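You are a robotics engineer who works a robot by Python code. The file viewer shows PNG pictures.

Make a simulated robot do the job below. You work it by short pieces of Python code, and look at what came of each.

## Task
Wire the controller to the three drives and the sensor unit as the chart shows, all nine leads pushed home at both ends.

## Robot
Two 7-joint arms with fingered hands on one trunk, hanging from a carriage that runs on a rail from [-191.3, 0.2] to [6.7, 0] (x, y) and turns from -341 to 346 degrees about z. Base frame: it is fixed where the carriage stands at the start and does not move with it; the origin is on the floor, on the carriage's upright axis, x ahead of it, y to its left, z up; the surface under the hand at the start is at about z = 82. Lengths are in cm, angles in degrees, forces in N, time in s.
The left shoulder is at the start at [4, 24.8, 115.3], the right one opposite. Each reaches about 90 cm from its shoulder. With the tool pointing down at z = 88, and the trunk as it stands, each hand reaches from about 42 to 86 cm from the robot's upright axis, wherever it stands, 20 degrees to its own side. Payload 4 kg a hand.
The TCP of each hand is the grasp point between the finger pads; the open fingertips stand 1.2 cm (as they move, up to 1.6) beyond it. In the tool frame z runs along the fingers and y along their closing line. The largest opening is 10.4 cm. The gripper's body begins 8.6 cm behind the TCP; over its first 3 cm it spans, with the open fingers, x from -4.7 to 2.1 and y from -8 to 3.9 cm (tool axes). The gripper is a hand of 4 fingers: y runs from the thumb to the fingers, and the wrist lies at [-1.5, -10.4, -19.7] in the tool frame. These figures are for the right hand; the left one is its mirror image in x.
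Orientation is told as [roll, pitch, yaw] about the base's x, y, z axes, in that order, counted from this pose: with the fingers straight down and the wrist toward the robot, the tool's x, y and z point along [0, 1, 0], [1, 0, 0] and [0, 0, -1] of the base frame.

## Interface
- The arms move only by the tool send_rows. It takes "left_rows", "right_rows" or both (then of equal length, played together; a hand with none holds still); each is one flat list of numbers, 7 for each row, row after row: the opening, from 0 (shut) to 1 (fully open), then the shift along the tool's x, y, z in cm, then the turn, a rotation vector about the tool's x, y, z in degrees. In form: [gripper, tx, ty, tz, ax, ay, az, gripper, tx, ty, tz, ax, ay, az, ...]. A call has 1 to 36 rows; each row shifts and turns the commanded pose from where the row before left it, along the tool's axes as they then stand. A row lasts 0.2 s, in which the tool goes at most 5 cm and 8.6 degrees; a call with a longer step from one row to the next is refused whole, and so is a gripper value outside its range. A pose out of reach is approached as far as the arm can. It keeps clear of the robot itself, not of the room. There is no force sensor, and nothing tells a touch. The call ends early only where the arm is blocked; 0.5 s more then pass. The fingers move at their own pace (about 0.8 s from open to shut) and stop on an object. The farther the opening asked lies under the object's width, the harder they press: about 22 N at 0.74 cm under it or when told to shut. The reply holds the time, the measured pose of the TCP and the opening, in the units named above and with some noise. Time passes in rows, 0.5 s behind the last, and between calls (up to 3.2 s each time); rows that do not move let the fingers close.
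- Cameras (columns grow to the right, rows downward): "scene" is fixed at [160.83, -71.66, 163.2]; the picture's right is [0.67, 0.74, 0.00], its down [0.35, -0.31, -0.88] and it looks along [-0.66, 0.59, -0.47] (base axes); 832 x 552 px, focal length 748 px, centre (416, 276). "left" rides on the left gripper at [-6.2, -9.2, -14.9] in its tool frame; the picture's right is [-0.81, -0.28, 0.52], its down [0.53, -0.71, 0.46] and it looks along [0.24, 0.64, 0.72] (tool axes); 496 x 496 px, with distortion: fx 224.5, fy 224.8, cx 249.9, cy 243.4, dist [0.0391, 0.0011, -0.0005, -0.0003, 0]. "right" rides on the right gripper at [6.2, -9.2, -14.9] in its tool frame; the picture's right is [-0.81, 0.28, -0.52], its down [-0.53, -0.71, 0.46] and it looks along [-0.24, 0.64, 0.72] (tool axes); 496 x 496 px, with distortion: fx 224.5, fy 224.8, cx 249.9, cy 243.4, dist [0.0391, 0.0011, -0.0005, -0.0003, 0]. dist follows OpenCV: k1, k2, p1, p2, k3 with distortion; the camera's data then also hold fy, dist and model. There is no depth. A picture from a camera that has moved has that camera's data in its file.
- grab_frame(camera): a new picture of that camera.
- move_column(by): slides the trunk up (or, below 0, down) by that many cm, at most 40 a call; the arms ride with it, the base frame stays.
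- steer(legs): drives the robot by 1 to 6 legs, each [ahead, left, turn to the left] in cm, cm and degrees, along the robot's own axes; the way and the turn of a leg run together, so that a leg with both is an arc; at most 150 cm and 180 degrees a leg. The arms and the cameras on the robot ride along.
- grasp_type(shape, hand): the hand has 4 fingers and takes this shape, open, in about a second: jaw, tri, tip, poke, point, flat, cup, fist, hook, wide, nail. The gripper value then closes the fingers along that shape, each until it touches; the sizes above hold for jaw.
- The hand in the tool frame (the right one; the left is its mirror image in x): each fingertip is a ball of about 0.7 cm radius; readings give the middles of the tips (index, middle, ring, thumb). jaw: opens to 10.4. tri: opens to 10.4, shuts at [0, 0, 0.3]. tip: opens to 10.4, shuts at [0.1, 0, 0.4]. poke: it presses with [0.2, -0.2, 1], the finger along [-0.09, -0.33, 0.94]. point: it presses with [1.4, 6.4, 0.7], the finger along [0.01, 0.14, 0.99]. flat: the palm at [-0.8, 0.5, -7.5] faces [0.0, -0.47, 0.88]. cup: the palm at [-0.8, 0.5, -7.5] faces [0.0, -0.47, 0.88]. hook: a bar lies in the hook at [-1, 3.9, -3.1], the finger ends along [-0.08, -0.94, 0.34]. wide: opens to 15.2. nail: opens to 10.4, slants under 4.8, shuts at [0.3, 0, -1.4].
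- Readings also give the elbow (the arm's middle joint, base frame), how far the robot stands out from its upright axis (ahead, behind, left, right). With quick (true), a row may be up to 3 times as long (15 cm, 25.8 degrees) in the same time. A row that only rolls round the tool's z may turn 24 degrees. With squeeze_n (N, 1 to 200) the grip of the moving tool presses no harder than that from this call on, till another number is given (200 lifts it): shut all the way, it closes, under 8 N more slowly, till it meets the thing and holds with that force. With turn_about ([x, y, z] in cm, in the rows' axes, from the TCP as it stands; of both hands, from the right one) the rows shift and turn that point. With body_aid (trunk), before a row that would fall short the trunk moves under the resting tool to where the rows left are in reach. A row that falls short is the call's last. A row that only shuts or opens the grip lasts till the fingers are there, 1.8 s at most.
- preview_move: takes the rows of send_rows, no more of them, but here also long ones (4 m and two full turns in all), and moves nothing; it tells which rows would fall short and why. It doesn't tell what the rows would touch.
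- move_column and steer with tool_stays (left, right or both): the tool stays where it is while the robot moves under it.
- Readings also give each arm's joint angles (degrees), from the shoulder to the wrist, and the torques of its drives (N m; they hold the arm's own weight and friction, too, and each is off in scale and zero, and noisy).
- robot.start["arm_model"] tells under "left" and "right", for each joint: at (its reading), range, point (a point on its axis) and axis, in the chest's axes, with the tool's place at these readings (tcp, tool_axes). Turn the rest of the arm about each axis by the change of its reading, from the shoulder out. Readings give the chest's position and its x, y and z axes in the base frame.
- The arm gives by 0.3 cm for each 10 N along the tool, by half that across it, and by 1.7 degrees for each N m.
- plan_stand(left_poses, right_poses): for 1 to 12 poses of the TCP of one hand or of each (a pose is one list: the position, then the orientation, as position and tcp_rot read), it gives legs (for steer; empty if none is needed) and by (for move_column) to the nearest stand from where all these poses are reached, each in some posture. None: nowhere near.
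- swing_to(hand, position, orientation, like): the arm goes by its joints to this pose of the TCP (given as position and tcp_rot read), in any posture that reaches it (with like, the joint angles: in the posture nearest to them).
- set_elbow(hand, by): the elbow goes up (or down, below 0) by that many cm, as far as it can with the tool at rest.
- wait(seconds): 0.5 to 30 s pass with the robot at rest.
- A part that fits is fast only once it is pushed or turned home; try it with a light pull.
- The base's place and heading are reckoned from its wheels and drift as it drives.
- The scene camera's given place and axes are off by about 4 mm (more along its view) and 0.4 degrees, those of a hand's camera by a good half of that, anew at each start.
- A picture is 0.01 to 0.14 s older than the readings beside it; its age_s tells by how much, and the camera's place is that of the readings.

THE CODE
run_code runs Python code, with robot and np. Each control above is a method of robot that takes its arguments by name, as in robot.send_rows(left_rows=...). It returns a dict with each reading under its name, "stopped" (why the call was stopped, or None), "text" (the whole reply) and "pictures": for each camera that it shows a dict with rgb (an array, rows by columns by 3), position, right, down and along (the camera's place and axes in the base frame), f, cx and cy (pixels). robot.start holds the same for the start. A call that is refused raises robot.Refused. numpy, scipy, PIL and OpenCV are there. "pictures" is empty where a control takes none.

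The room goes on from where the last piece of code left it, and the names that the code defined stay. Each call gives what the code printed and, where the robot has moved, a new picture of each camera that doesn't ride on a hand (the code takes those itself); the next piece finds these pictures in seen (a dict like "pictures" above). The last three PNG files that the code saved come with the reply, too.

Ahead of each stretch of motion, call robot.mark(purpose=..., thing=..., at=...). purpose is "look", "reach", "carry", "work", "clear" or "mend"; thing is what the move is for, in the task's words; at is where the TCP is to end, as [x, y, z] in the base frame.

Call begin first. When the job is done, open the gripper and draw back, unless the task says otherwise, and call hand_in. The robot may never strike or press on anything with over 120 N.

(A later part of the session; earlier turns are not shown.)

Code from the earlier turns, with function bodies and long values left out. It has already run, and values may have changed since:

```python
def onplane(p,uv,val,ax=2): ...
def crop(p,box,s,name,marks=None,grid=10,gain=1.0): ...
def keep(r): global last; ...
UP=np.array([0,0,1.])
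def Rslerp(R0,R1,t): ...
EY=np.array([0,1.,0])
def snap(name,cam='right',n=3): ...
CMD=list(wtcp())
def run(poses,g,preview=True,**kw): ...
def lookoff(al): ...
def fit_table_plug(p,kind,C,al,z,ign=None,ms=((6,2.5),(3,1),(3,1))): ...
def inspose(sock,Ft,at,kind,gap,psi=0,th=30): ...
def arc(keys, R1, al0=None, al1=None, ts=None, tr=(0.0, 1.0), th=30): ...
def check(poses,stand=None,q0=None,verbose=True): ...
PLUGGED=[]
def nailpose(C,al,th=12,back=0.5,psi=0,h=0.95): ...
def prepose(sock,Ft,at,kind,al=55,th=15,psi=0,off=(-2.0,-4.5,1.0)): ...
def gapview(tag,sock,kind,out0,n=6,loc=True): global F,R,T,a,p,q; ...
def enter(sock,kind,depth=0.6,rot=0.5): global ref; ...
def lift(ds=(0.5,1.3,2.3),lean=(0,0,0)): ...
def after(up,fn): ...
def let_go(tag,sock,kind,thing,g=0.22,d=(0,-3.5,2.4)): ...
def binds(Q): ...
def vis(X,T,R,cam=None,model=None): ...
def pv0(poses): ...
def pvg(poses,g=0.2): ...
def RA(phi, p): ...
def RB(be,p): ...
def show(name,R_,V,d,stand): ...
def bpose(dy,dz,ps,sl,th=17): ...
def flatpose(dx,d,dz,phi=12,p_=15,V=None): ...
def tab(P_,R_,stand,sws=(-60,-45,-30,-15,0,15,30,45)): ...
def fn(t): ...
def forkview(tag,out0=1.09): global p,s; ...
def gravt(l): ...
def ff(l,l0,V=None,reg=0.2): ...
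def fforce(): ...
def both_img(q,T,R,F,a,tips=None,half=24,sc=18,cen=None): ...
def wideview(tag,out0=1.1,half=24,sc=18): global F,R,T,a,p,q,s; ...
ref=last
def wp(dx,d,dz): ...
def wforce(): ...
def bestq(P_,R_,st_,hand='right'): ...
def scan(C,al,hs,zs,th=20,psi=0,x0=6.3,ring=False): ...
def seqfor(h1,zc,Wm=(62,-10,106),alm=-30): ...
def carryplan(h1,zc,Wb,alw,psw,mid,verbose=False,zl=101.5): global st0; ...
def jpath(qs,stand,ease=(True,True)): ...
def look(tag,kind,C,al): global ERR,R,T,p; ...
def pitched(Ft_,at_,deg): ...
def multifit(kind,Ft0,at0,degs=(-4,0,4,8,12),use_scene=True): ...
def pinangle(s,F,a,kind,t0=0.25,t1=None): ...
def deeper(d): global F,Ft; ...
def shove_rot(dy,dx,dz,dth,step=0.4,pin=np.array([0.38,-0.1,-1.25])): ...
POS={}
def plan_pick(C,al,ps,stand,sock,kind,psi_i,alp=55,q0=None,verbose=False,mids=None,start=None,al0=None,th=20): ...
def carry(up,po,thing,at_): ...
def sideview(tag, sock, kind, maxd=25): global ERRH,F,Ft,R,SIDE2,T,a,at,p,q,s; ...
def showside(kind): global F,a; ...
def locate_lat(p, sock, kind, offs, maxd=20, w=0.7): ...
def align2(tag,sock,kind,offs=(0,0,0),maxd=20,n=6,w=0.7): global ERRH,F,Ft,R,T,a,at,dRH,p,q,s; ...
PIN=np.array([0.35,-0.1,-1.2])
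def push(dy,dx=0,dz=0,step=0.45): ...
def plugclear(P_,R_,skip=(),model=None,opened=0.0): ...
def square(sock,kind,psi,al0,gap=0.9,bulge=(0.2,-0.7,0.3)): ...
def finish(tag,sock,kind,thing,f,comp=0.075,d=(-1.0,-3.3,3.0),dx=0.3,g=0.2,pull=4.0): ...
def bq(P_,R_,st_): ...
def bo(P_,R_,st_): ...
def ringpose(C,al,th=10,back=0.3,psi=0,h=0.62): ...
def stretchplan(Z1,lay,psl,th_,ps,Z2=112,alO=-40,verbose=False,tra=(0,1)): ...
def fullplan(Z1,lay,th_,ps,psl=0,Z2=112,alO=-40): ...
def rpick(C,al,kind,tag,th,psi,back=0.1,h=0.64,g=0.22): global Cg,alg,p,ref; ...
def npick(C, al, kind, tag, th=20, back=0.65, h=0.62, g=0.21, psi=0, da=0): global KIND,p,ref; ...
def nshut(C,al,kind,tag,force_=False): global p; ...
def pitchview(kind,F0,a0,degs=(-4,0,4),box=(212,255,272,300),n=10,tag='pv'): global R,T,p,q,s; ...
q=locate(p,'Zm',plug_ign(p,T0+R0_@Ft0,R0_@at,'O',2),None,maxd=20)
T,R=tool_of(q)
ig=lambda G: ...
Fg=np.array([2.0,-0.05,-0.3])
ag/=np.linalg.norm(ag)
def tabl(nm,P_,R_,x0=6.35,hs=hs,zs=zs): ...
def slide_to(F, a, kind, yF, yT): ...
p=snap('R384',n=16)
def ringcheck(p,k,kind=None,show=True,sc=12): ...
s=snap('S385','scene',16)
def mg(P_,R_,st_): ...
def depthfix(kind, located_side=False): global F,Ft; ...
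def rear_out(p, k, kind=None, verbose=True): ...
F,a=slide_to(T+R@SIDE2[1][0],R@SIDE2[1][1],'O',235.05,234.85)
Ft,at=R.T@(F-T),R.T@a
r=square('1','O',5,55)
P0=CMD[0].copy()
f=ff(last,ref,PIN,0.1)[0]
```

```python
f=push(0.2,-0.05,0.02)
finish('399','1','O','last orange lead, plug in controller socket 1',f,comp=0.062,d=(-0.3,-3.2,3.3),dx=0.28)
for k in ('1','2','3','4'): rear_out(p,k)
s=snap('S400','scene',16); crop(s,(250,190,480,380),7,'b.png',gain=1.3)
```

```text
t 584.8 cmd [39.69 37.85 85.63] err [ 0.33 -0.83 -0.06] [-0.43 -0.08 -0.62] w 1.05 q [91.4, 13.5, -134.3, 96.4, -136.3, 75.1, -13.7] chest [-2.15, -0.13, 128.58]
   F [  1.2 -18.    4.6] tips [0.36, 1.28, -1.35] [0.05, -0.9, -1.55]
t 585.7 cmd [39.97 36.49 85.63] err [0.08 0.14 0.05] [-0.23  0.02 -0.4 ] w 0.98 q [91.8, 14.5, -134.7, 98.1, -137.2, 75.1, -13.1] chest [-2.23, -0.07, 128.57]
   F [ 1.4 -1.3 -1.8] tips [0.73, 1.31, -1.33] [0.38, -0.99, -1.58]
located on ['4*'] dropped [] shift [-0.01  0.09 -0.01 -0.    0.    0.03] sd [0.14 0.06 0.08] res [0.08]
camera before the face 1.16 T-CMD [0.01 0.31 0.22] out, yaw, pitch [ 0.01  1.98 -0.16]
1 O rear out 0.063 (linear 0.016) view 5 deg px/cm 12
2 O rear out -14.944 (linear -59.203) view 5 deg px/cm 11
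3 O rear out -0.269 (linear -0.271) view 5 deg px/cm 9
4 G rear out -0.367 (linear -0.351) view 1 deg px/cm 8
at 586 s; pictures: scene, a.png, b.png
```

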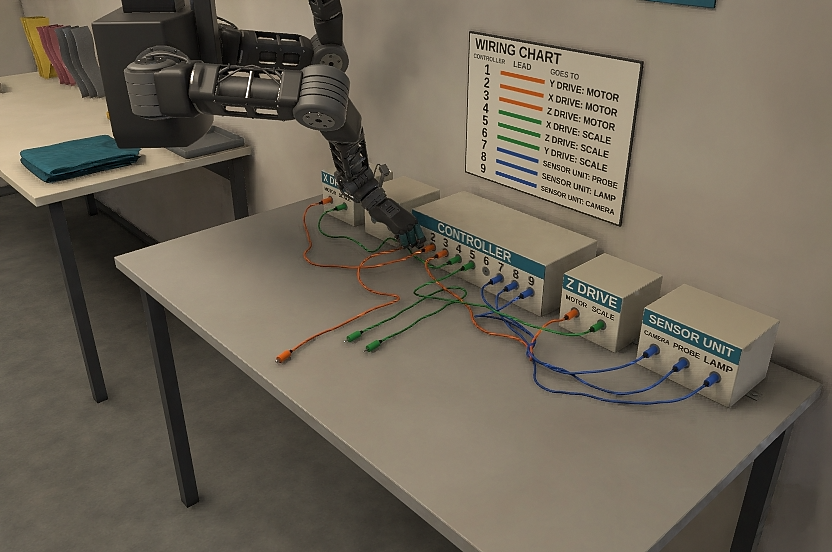

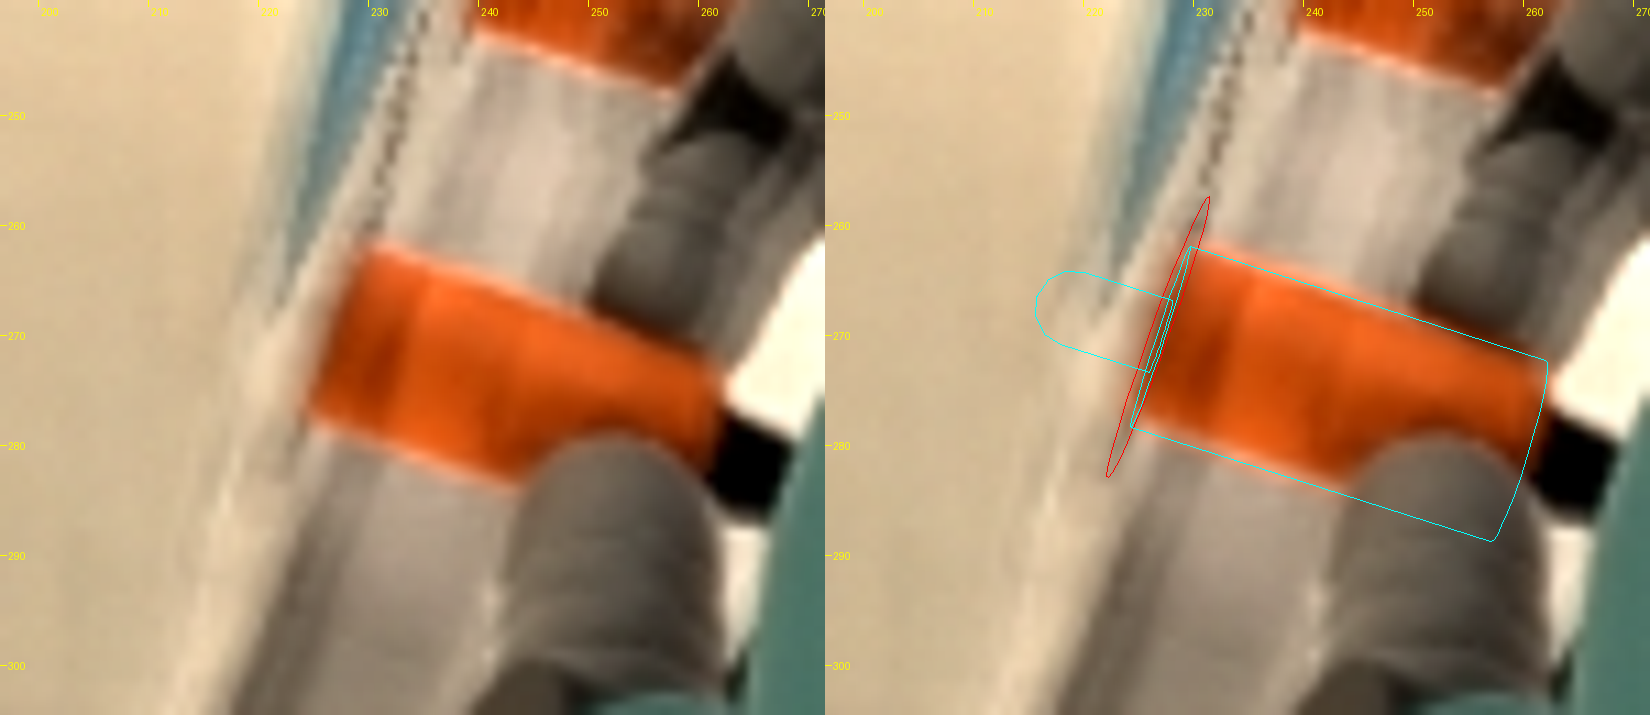

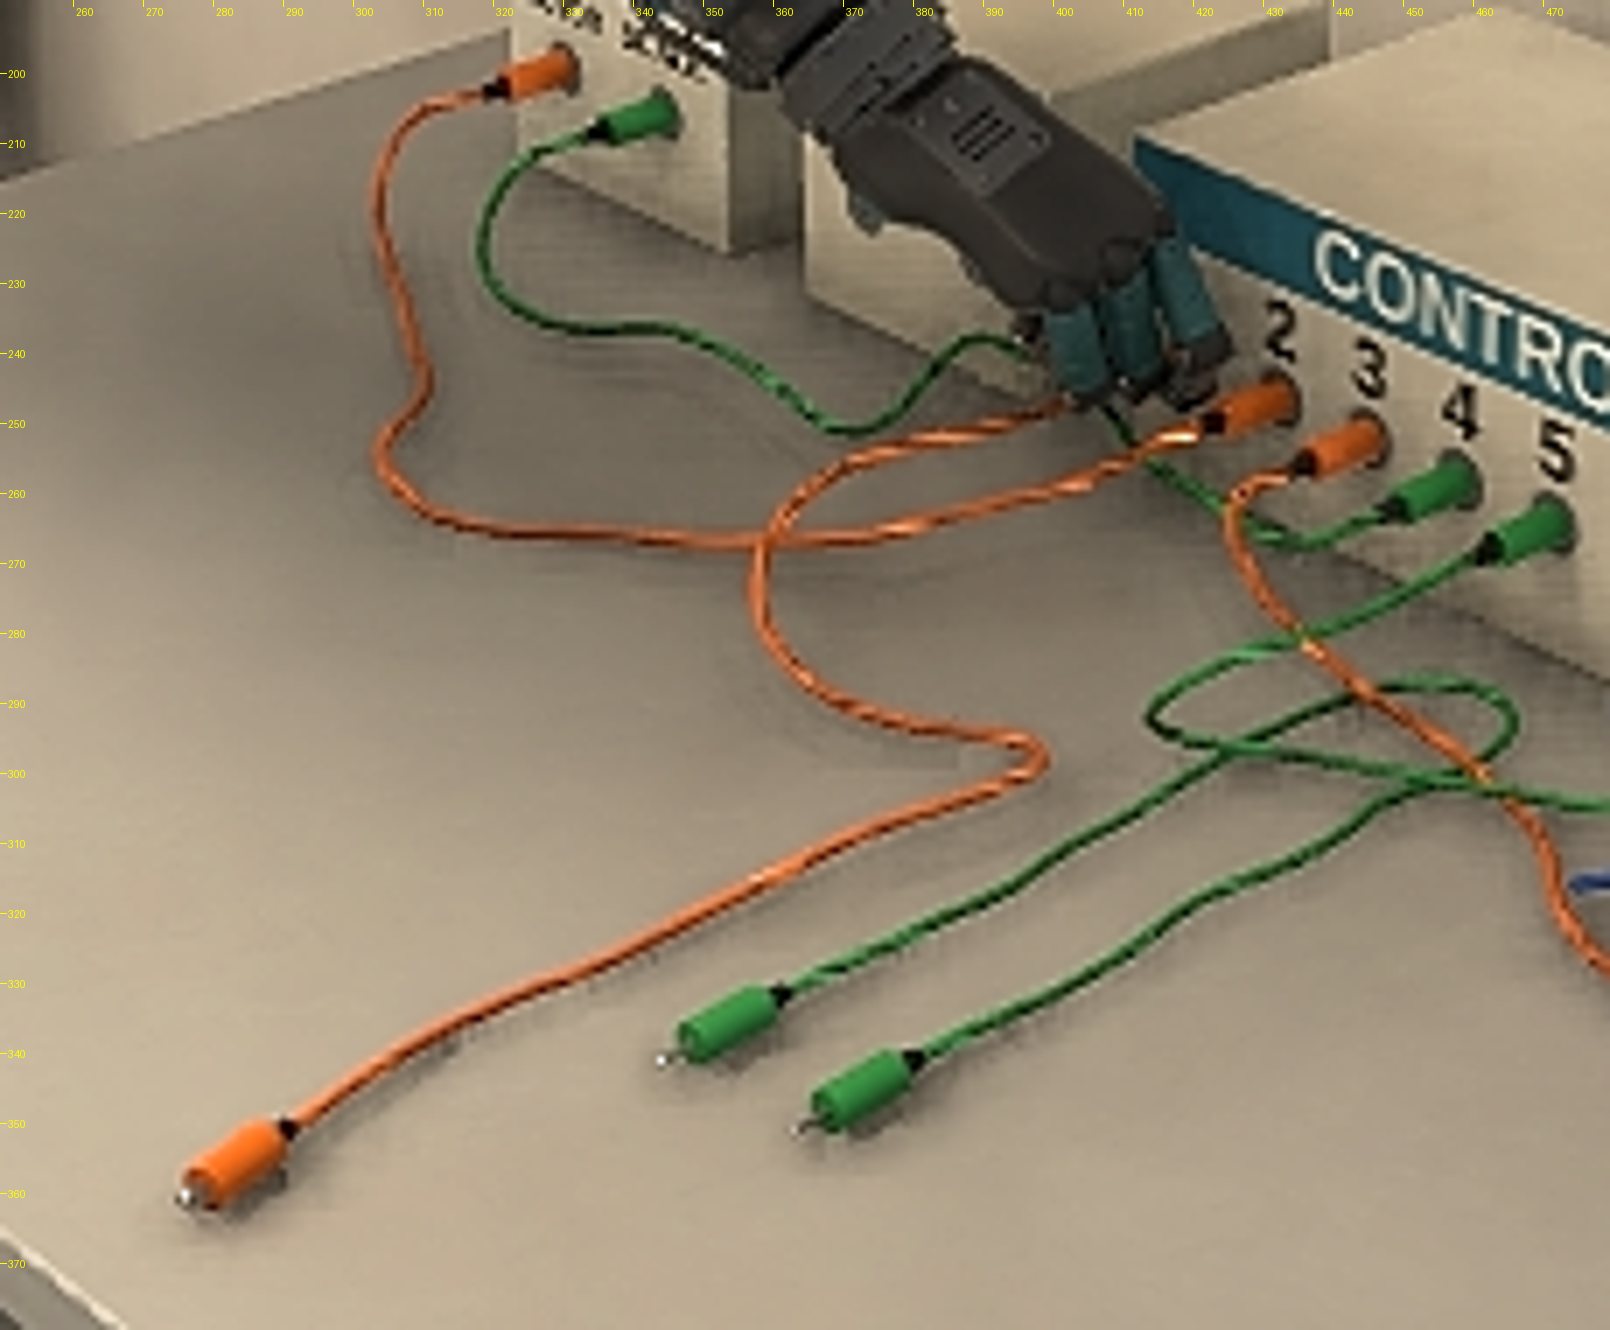

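```python
f=push(-0.25,0.04,0.0)
if f[1]>1.0:
    o=let_go('401','1','O','last orange lead, plug in controller socket 1',g=0.2,d=(-0.3,-3.2,3.3))
    for k in ('1','2','3','4'): rear_out(p,k)
else: x=gapview('401','1','O',0.02)
```

```text
t 586.7 cmd [40.01 36.24 85.63] err [0.04 0.53 0.23] [-0.13  0.11  0.01] w 0.85 q [92.0, 14.6, -134.7, 98.5, -137.4, 75.1, -13.1] chest [-2.21, 0.17, 128.54]
   F [-0.7  5.4 -1.5] tips [0.24, 1.26, -1.34] [0.21, -1.01, -1.59]
t 588.5 cmd [39.71 33.04 88.93] err [0.17 0.06 0.1 ] [-0.03  0.11 -0.09] w 2.18 q [97.0, 19.8, -135.3, 109.2, -137.9, 78.5, -11.1] chest [-2.26, 0.01, 128.6]
located on ['Ys', '2*', '3*', '4*', '5*'] dropped [] shift [ 0.02  0.1   0.   -0.   -0.03  0.17] sd [0.01 0.02 0.03] res [0.08 0.63 0.37 0.49 0.65]
camera before the face 4.80 T-CMD [0.15 0.23 0.05] out, yaw, pitch [0.05 0.18 1.89]
1 O rear out 0.051 (linear 0.023) view -5 deg px/cm 11
2 O rear out 0.087 (linear 0.059) view -4 deg px/cm 10
3 O rear out 0.076 (linear 0.041) view -3 deg px/cm 8
4 G rear out 0.068 (linear 0.042) view -4 deg px/cm 8
at 589 s; pictures: scene, a.png
```

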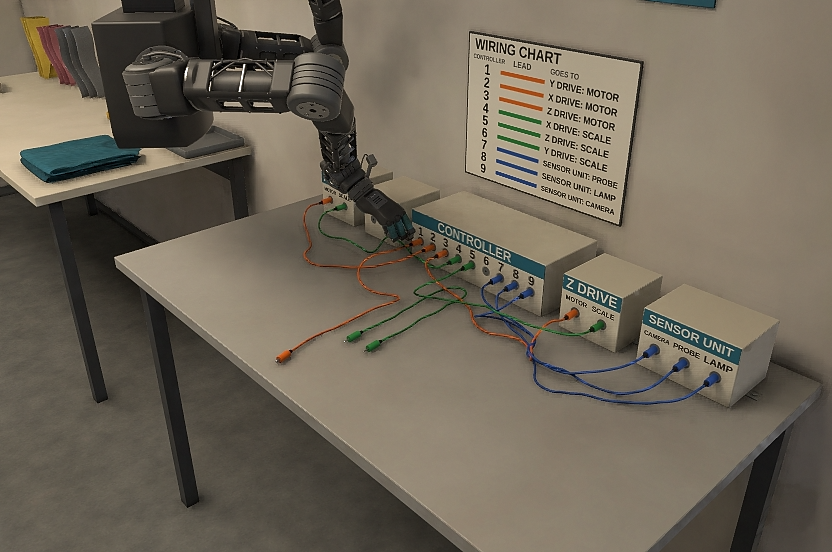

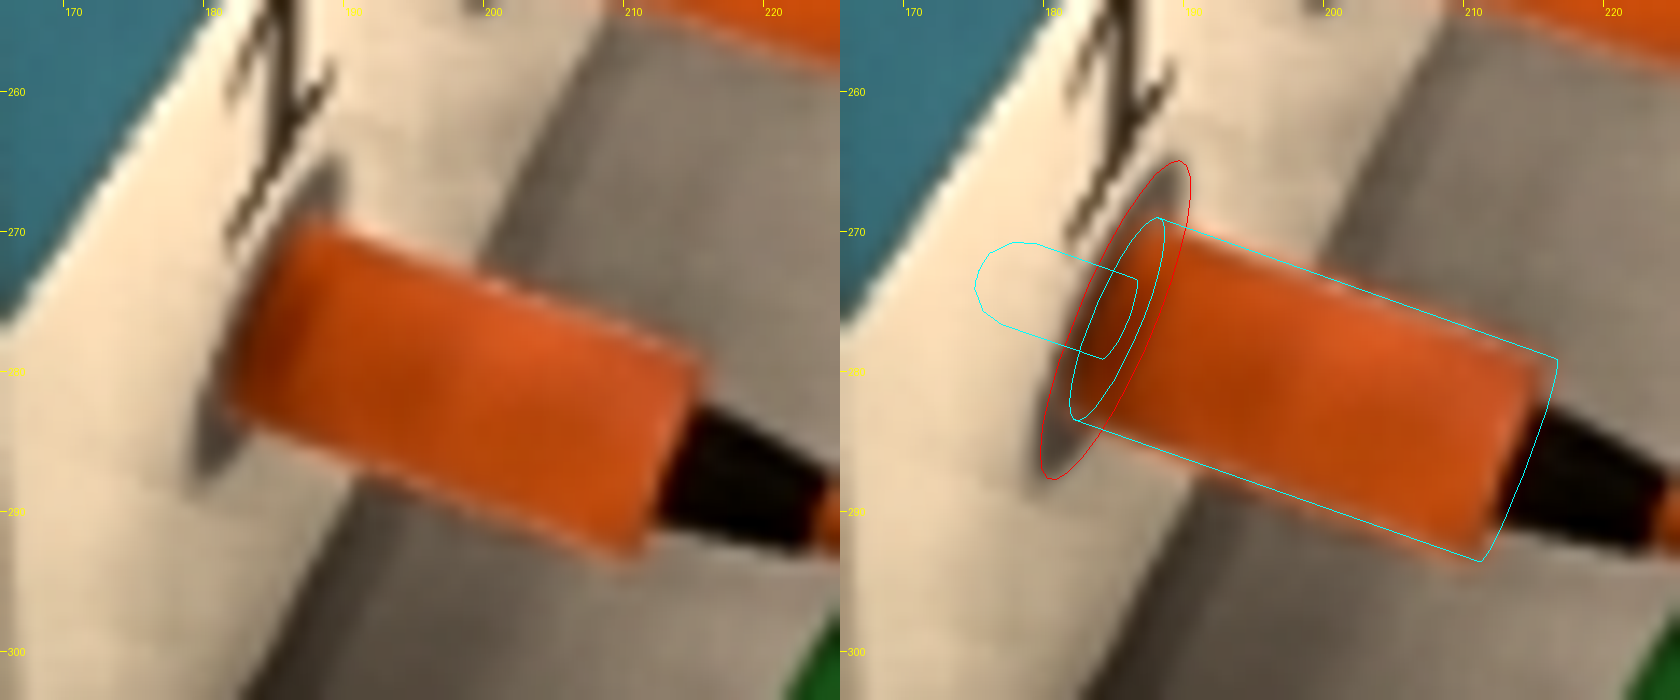

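```python
print(PLUGGED); s=snap('S402','scene',14); C0=onplane(s,(283.5,356),82.39)[0]; C,al,e=fit_table_plug(s,'O',C0,-82,82.39); POS['O2a']=(C,al); print(C,al,e)
PS=-2; Pk,Rk=nailpose(C,al,20,back=0.6,psi=PS,h=0.62); Pl=Pk+lookoff(al)+UP*2.0; tail=[(Pk+UP*2,Rk),(Pk,Rk)]
po=arc([CMD[0]+[3,-7,2],(CMD[0]+Pl)/2+[1,0,3],Pl],Rk,al0=90,al1=al,th=20)
c,Q=check(po+tail); t_=pvg(po+tail,0.21); print(binds(Q),t_,min(plugclear(*x_) for x_ in po))
if 'every' in t_:
    robot.mark(purpose='reach',thing='free plug of the last orange lead',at=[float(v) for v in Pk])
    r=run(po,0.21); C1,al1=look('403','O',C,al)
```

```text
['7', '4', 'Xs', '8', 'Xm', 'lamp', 'probe', 'cam', '9', '3', 'Zm', '5', 'Zs', '2', '1']
[54.31 -9.98 82.39] -74.2307985452783 6.070504635952162
n 23 cost 734 margin 12 clear arm/hand/trunk [11.79  0.03 16.95] other arm 30.7 end q [  67.   74. -110.   89.  -79.   84.   54.]
j3@0:12 every row is in reach (3.56, '1', 3)
t 593.2 cmd [54.8  -6.37 86.51] err [0.03 0.25 0.  ] [0.04 0.22 0.03] w 2.18 q [79.4, 73.5, -115.7, 91.5, -75.3, 89.6, 57.2] chest [-2.27, -0.01, 129.15]
ERR [0.38 0.32 0.22] [ 54.35 -10.08  82.39] al -73.4 rms 6.0 moved [ 0.04 -0.09  0.  ]
at 593 s; pictures: scene, a.png
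```

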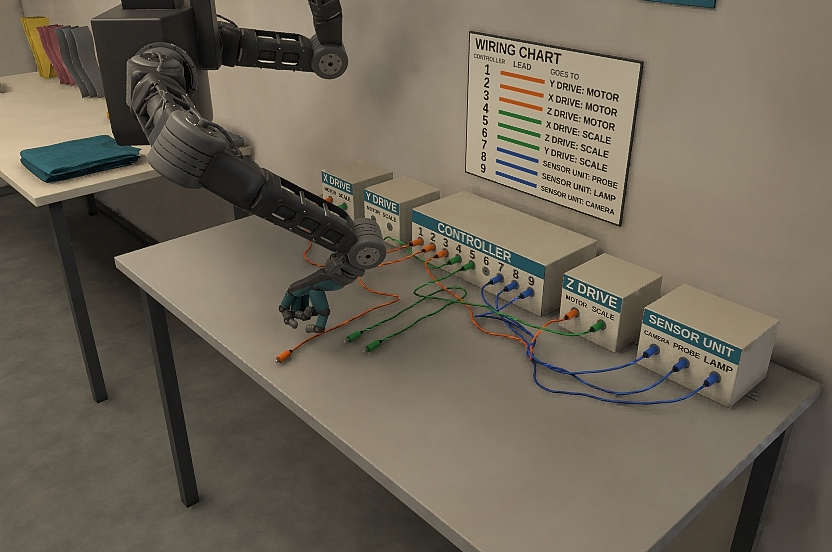

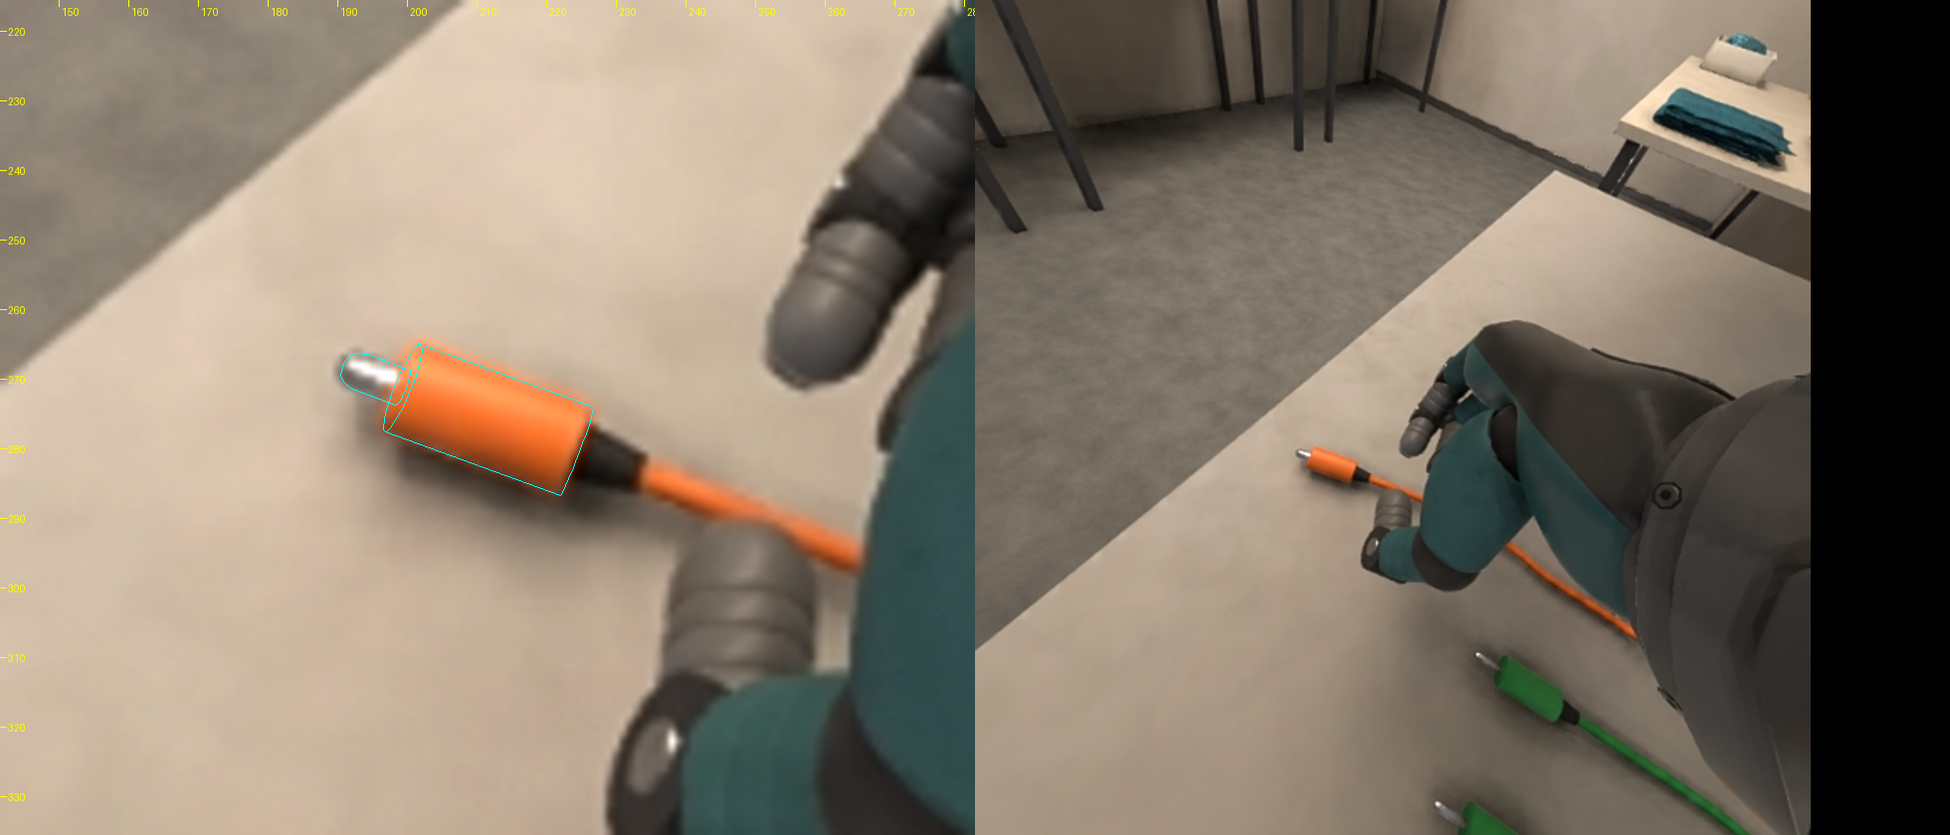

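```python
C1,al1=look('404','O',C1,al1)
Pk,Rk=nailpose(C1,al1,20,back=0.6,psi=PS,h=0.62); up=[(Pk+UP*d,Rk) for d in (0,1.3,2.3)]
Pp,Rp=prepose('Ym',Fg,ag,'O',al=55,th=20,psi=0,off=(-0.8,-3.8,2.2))
Pi,Ri=inspose('Ym',Fg,ag,'O',0.8,0,20); I=[(Pp+(Pi-Pp)*t,Rslerp(Rp,Ri,t)) for t in (0.25,0.5,0.75,1)]+[(Pi+EY*3.2,Ri)]
for mid,tr in (((38,12,93),(0.1,1)),((36,18,92),(0.3,1)),((34,14,92),(0.2,1))):
    po=after(up,lambda:arc([Pk+[-2,3,7],np.array(mid,float),Pp],Rp,al0=al1,al1=55,tr=tr,th=20))
    c,Q=check(up+po+I); print(mid,binds(Q),pv0(up+po+I),'vis',vis(Pp+Rp@(Fg+ag*0.5),Pp,Rp))
```

```text
ERR [0.38 0.32 0.22] [ 54.35 -10.08  82.39] al -73.4 rms 6.2 moved [-0.  0.  0.]
n 27 cost 997 margin 14 clear arm/hand/trunk [ 6.74 -0.03 12.2 ] other arm 13.2 end q [  82.   -1. -123.   95. -132.   88.  -12.]
(38, 12, 93) j2@21:14 every row is in reach vis 1.6704872263469377
n 29 cost 939 margin 14 clear arm/hand/trunk [ 6.74 -0.03 12.2 ] other arm 13.2 end q [  82.   -1. -123.   95. -132.   88.  -12.]
(36, 18, 92) j2@23:14 every row is in reach vis 1.6704872263469377
n 28 cost 964 margin 14 clear arm/hand/trunk [ 6.74 -0.03 12.2 ] other arm 13.2 end q [  82.   -1. -123.   95. -132.   88.  -12.]
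(34, 14, 92) j2@22:14 every row is in reach vis 1.6704872263469377
at 593 s; pictures: scene, a.png
```

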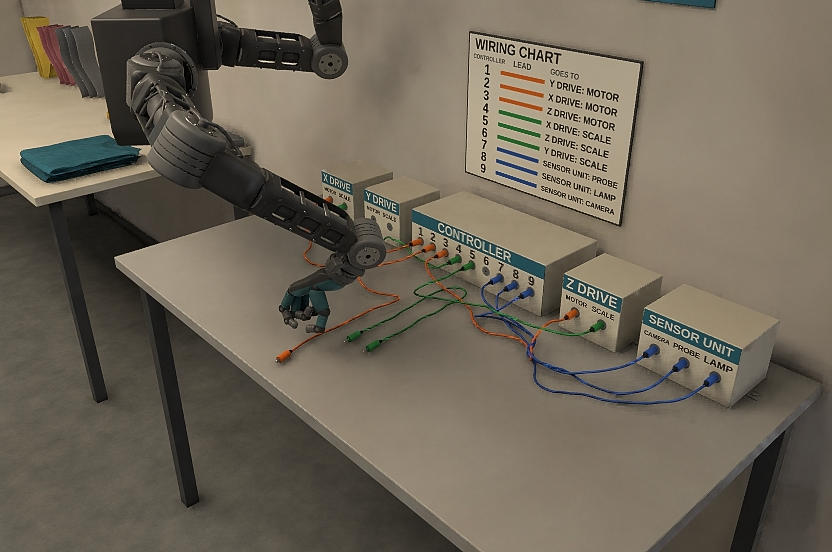

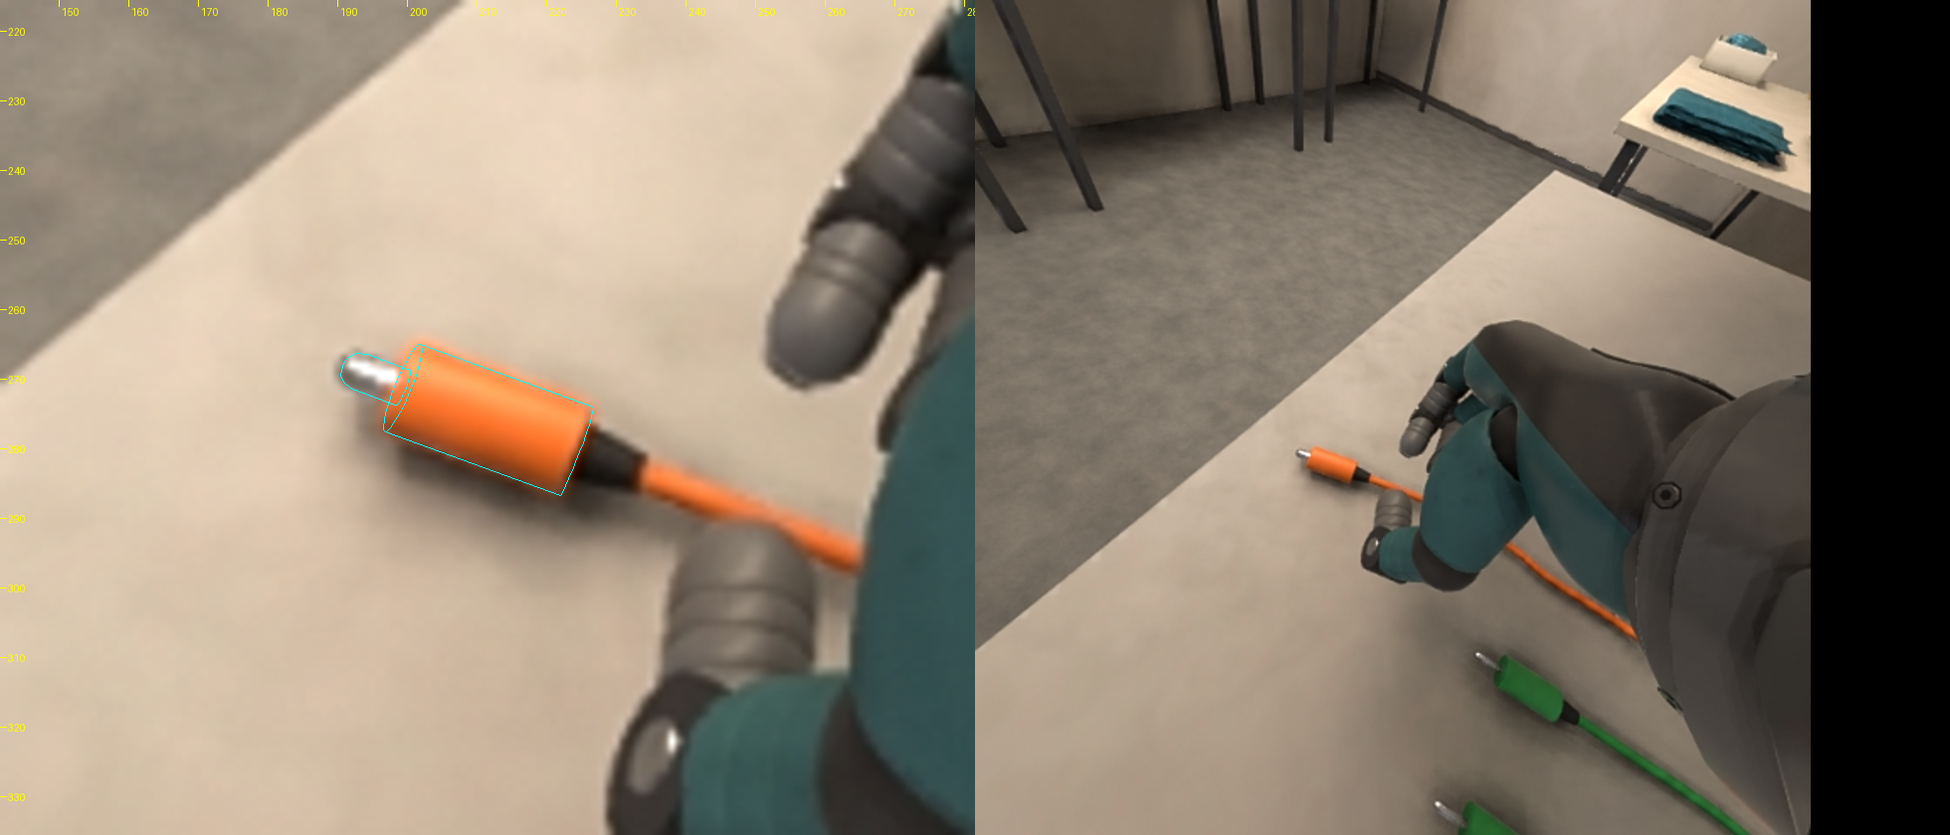

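```python
ERR=np.array([0.15,0.25,0.08])
ok=npick(C1,al1,'O','405',back=0.55,psi=PS,h=0.62); print(ok)
Pk,Rk=CMD[0].copy(),CMD[1].copy(); up=lift(lean=(-0.1,0.3,0))
Pp,Rp=prepose('Ym',Ft,at,'O',al=55,th=20,psi=0,off=(-0.8,-3.8,2.2))
po=after(up,lambda:arc([Pk+[-2,3,7],np.array([36,14,92.5]),Pp],Rp,al0=al1,al1=55,tr=(0.15,1),th=20))
Pi,Ri=inspose('Ym',Ft,at,'O',0.8,0,20); I=[(Pp+(Pi-Pp)*t,Rslerp(Rp,Ri,t)) for t in (0.25,0.5,0.75,1)]+[(Pi+EY*3.2,Ri)]
c,Q=check(up+po+I); t_=pv0(up+po+I); print(binds(Q),t_,min(plugclear(*x_) for x_ in po+I[:-1]))
if ok and 'every' in t_ and carry(up,po,'last orange lead, plug to the Y drive MOTOR socket',[22.2,37,86]): sideview('406','Ym','O')
```

```text
t 594.7 cmd [ 54.08 -10.06  80.83] err [0.18 0.03 0.45] [-0.05  0.51 -0.15] w 2.32 q [72.7, 73.2, -117.7, 88.8, -76.8, 82.3, 53.2] chest [-2.22, -0.05, 129.17]
on the table F [-2.32 -0.22 13.44] pinch behind the front 1.77 lateral -0.01 above 0.52, plug turned -0.5, rms 4.8
shut 595.4 1.67 [ 0.26  1.39 -1.43] [ 0.23 -1.36 -1.48]
shut 596.1 1.35 [ 0.44  1.18 -1.66] [ 0.33 -1.14 -1.73]
on the table [ 1.77  0.21 -0.66] [0.94 0.04 0.34] 5.3
True
n 27 cost 892 margin 14 clear arm/hand/trunk [ 6.7  -0.41 12.14] other arm 13.7 end q [  81.   -0. -123.   95. -135.   87.  -11.]
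j2@21:14 every row is in reach (5.39, 'Xs', 5)
t 597.2 cmd [53.98 -9.76 83.13] err [0.05 0.03 0.03] [-0.07 -0.12 -0.16] w 1.07 q [74.6, 75.5, -116.6, 92.3, -78.1, 84.5, 55.2] chest [-2.27, -0.02, 129.14]
[0.42, 1.21, -1.38] [0.28, -1.28, -1.67]
t 601.5 cmd [19.89 33.14 87.7 ] err [0.09 0.24 0.2 ] [ 0.16  0.13 -0.12] w 0.92 q [77.3, -5.1, -115.2, 91.3, -116.0, 106.5, 14.9] chest [-2.25, 0.02, 128.78]
[0.34, 1.09, -1.51] [0.28, -1.34, -1.47]
no socket in view
was [ 1.77  0.21 -0.66] [0.94 0.04 0.34] hand only [ 1.8   0.04 -0.65] [0.94 0.1  0.34]
   -5 [ 1.79  0.12 -0.5 ] [0.96 0.06 0.28] 3.648 [360.9 213.1]
   0 [ 1.82  0.09 -0.55] [0.96 0.04 0.27] 3.559 [360.9 212.8]
   5 [ 1.87  0.08 -0.55] [0.97 0.03 0.25] 3.536 [361.  212.6]
   10 [ 1.87  0.08 -0.56] [0.97 0.03 0.25] 3.533 [361.  212.5]
T-CMD [0.09 0.38 0.22] took 3
at 602 s; pictures: scene, b.png, a.png
```

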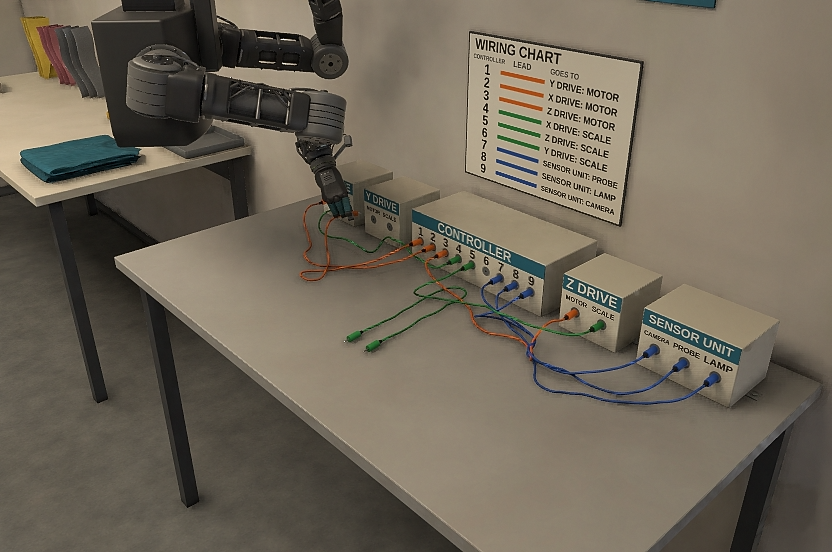

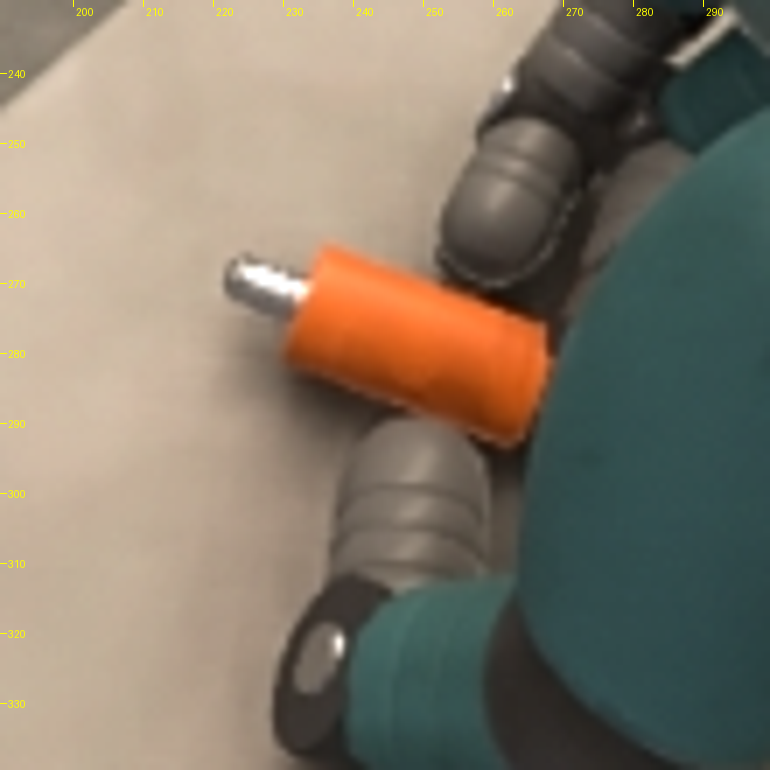

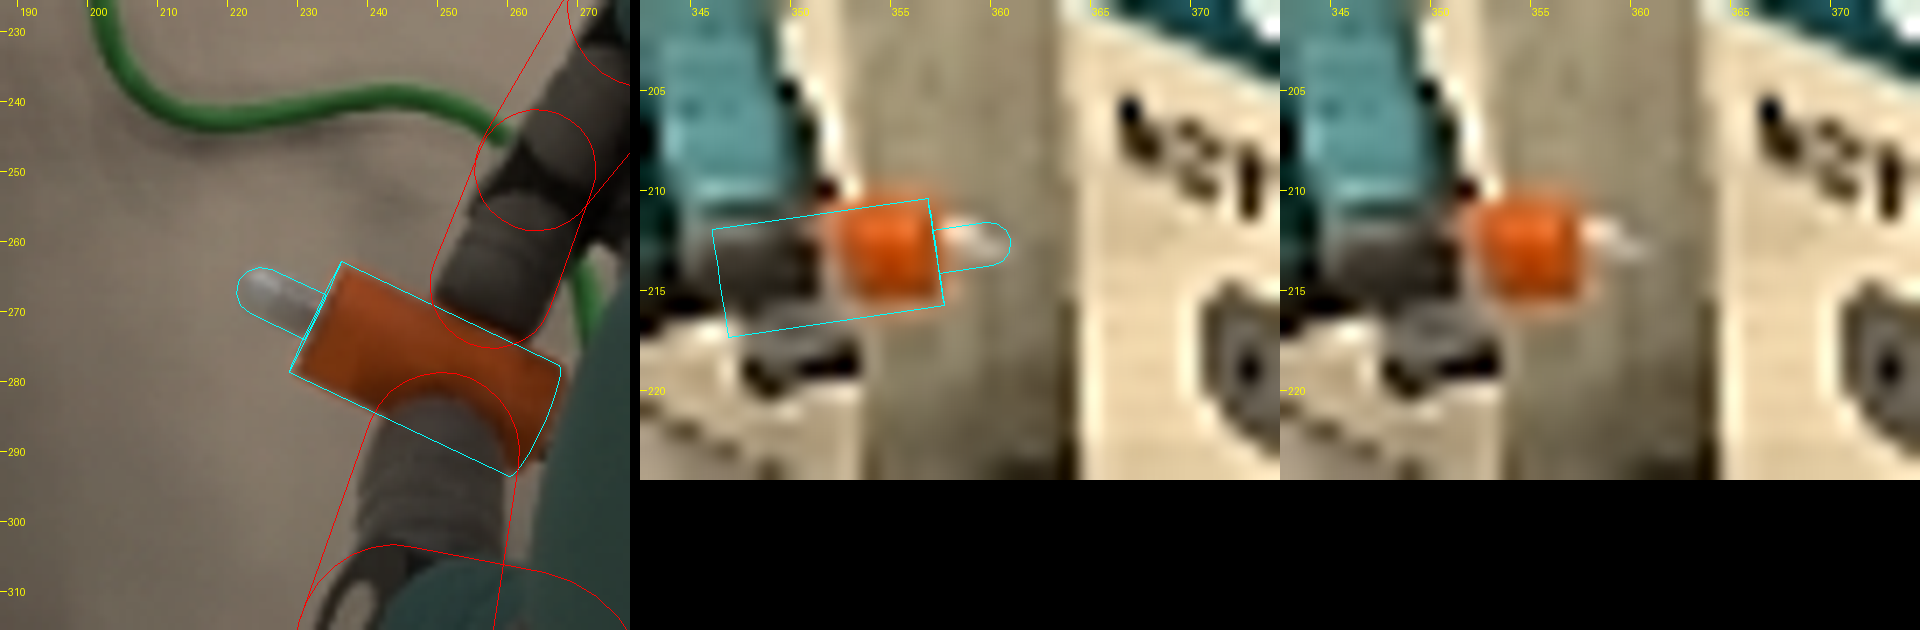

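```python
o=pitchview('O',[1.81,0.07,-0.58],[0.94,0.09,0.33],degs=(-3,1,6),box=(216,255,276,300),tag='407')
```

```text
-3 [ 1.74  0.12 -0.53] [0.92 0.12 0.37] 3.513 [356.9 213.4] [360.7 213.5]
1 [ 1.8   0.07 -0.6 ] [0.95 0.08 0.31] 3.424 [357.  213.1] [360.7 212.8]
6 [ 1.91 -0.01 -0.7 ] [0.97 0.02 0.23] 3.379 [357.2 212.4] [360.9 211.8]
at 602 s; pictures: a.png
```

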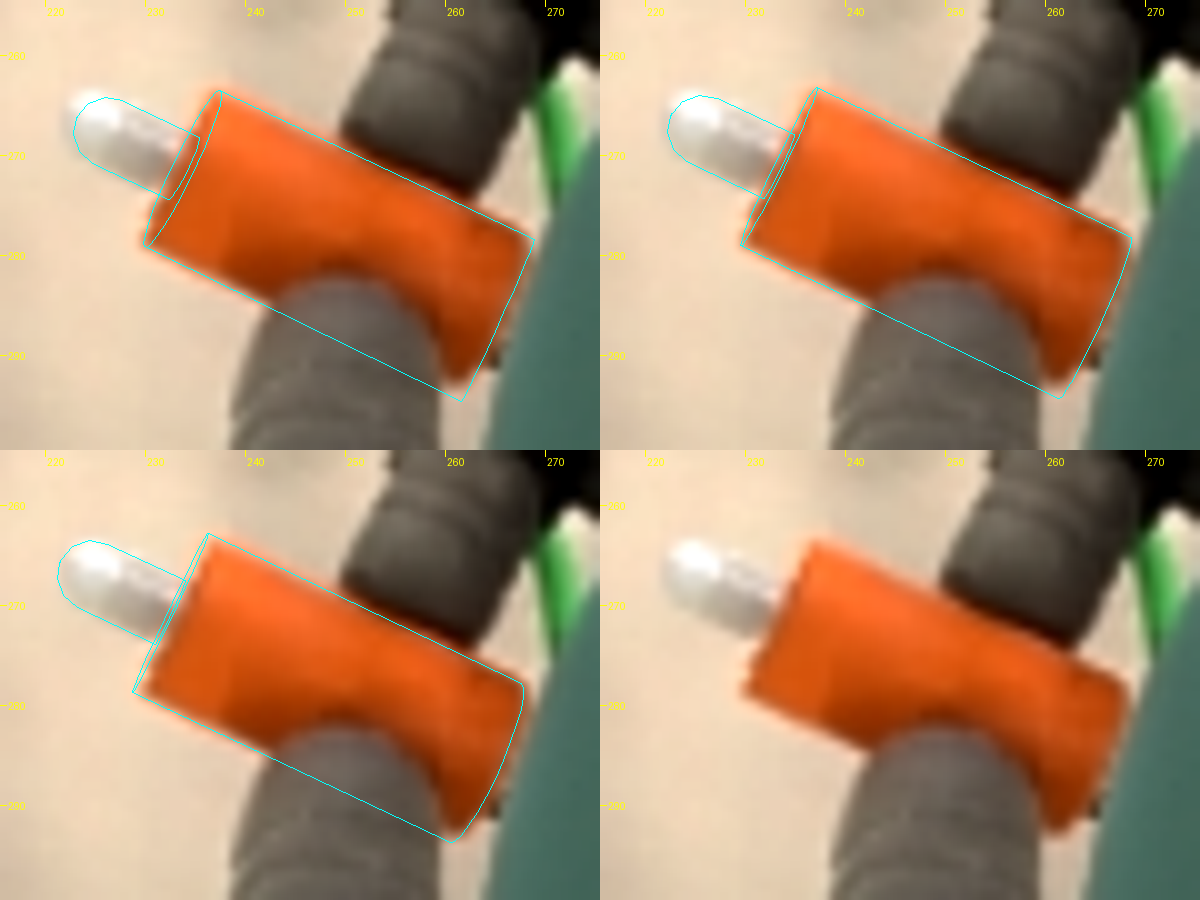

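```python
Ft=np.array([1.82,0.06,-0.61]); at=np.array([0.953,0.068,0.296]); at/=np.linalg.norm(at)
SV=dict(q=q,s=s,Ft=Ft.copy(),at=at.copy(),rows=(212.95,212.7)); ERRH=np.array([0.07,0.27,0.18])
r=square('Ym','O',0,55)
if r is not None: d=align2('408','Ym','O',w=0.2,maxd=24); t=depthfix('O')
```

```text
n 6 cost 221 margin 10 clear arm/hand/trunk [ 7.72  3.01 12.35] other arm 14.6 end q [  83.    2. -125.  103. -134.   89.  -11.]
tip before the face [3.3, 2.9, 2.5, 1.9, 1.2, 0.9] fingers to seated plugs [5.71, 6.04, 6.23, 6.4, 6.51, 6.52]
t 603.2 cmd [22.16 35.13 85.42] err [ 0.18  0.32 -0.02] [0.03 0.25 0.18] w 0.93 q [83.2, 2.6, -124.1, 102.2, -134.1, 88.5, -11.4] chest [-2.18, 0.08, 128.57]
[0.28, 0.96, -1.53] [0.26, -1.32, -1.4]
located on ['Ym', 'Ys', '1*', '2*'] dropped [] shift [ 0.16  0.09  0.05  0.    0.   -0.02] sd [0.03 0.01 0.05] res [0.03 0.2  0.27 0.33]
along the sight: reading minus located -0.06
was [ 1.82  0.06 -0.61] [0.95 0.07 0.3 ]
now [ 1.85  0.01 -0.6 ] [0.95 0.05 0.3 ] 4.0 T-CMD [0.17 0.38 0.11]
tip-socket [ 0.03 -0.76 -0.07] yaw 1.3 pitch -0.1
offset [0.16 0.09 0.05] depth change 0.03
at 603 s; pictures: scene, a.png
```

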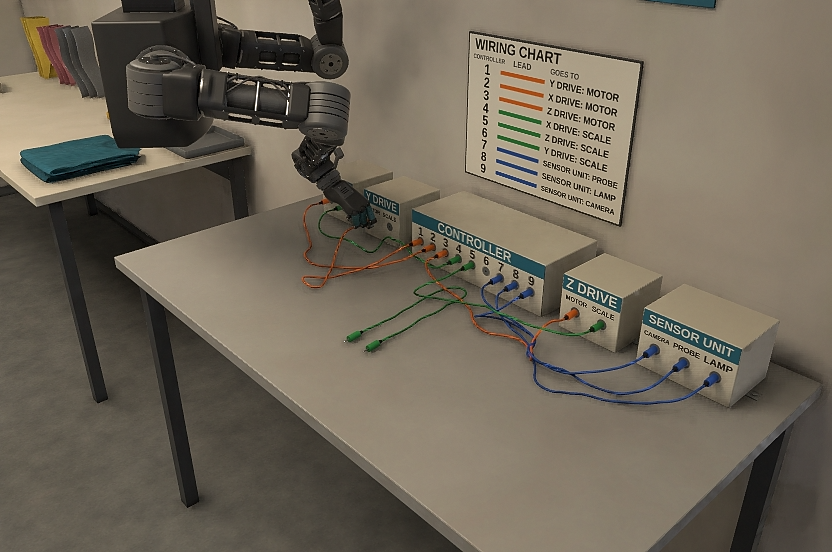

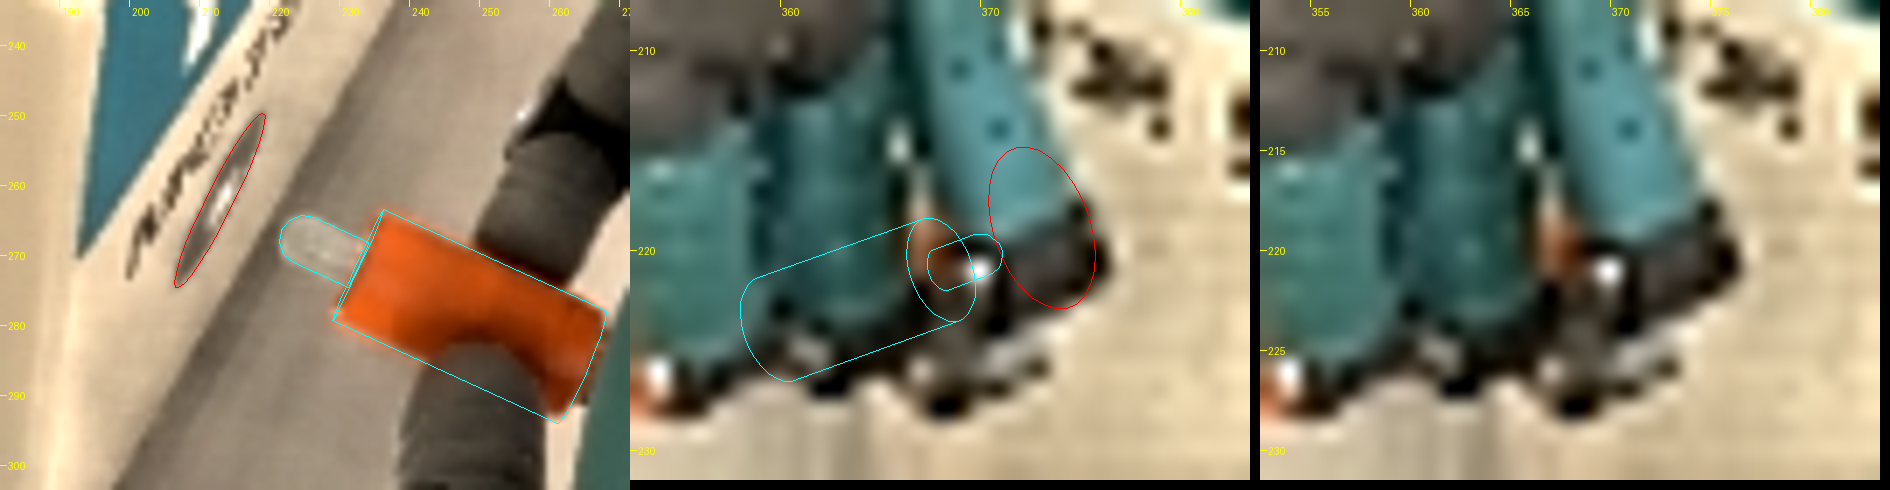

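```python
robot.mark(purpose='work',thing='last orange lead, push the plug into the Y drive MOTOR socket',at=[22.1,36.9,85.5])
f=enter('Ym','O',depth=0.45,rot=0.5); f=ff(last,ref,PIN,0.1)[0]; print(f)
x=gapview('409','Ym','O',0.7)
```

```text
t 604.4 cmd [22.1  36.34 85.49] err [0.2  0.03 0.19] [0.01 0.15 0.02] w 0.88 q [83.1, 1.7, -123.3, 99.9, -133.2, 88.3, -12.3] chest [-2.16, 0.04, 128.58]
F [ 0.05 -3.32  0.57] [[0.31, 1.14, -1.38], [-0.88, -0.17, -5.87], [-2.54, -0.4, -6.58], [0.32, -1.19, -1.5]]
[ 0.12 -3.13  0.6 ]
located on ['Ym', 'Ys'] dropped [] shift [-0.24 -0.11  0.13  0.   -0.02 -0.12] sd [0.04 0.01 0.06] res [0.03 0.15]
camera before the face 1.41 T-CMD [-0.03  0.12  0.3 ] out, yaw, pitch [ 0.82 -2.03  0.1 ]
at 604 s; pictures: scene, a.png
```

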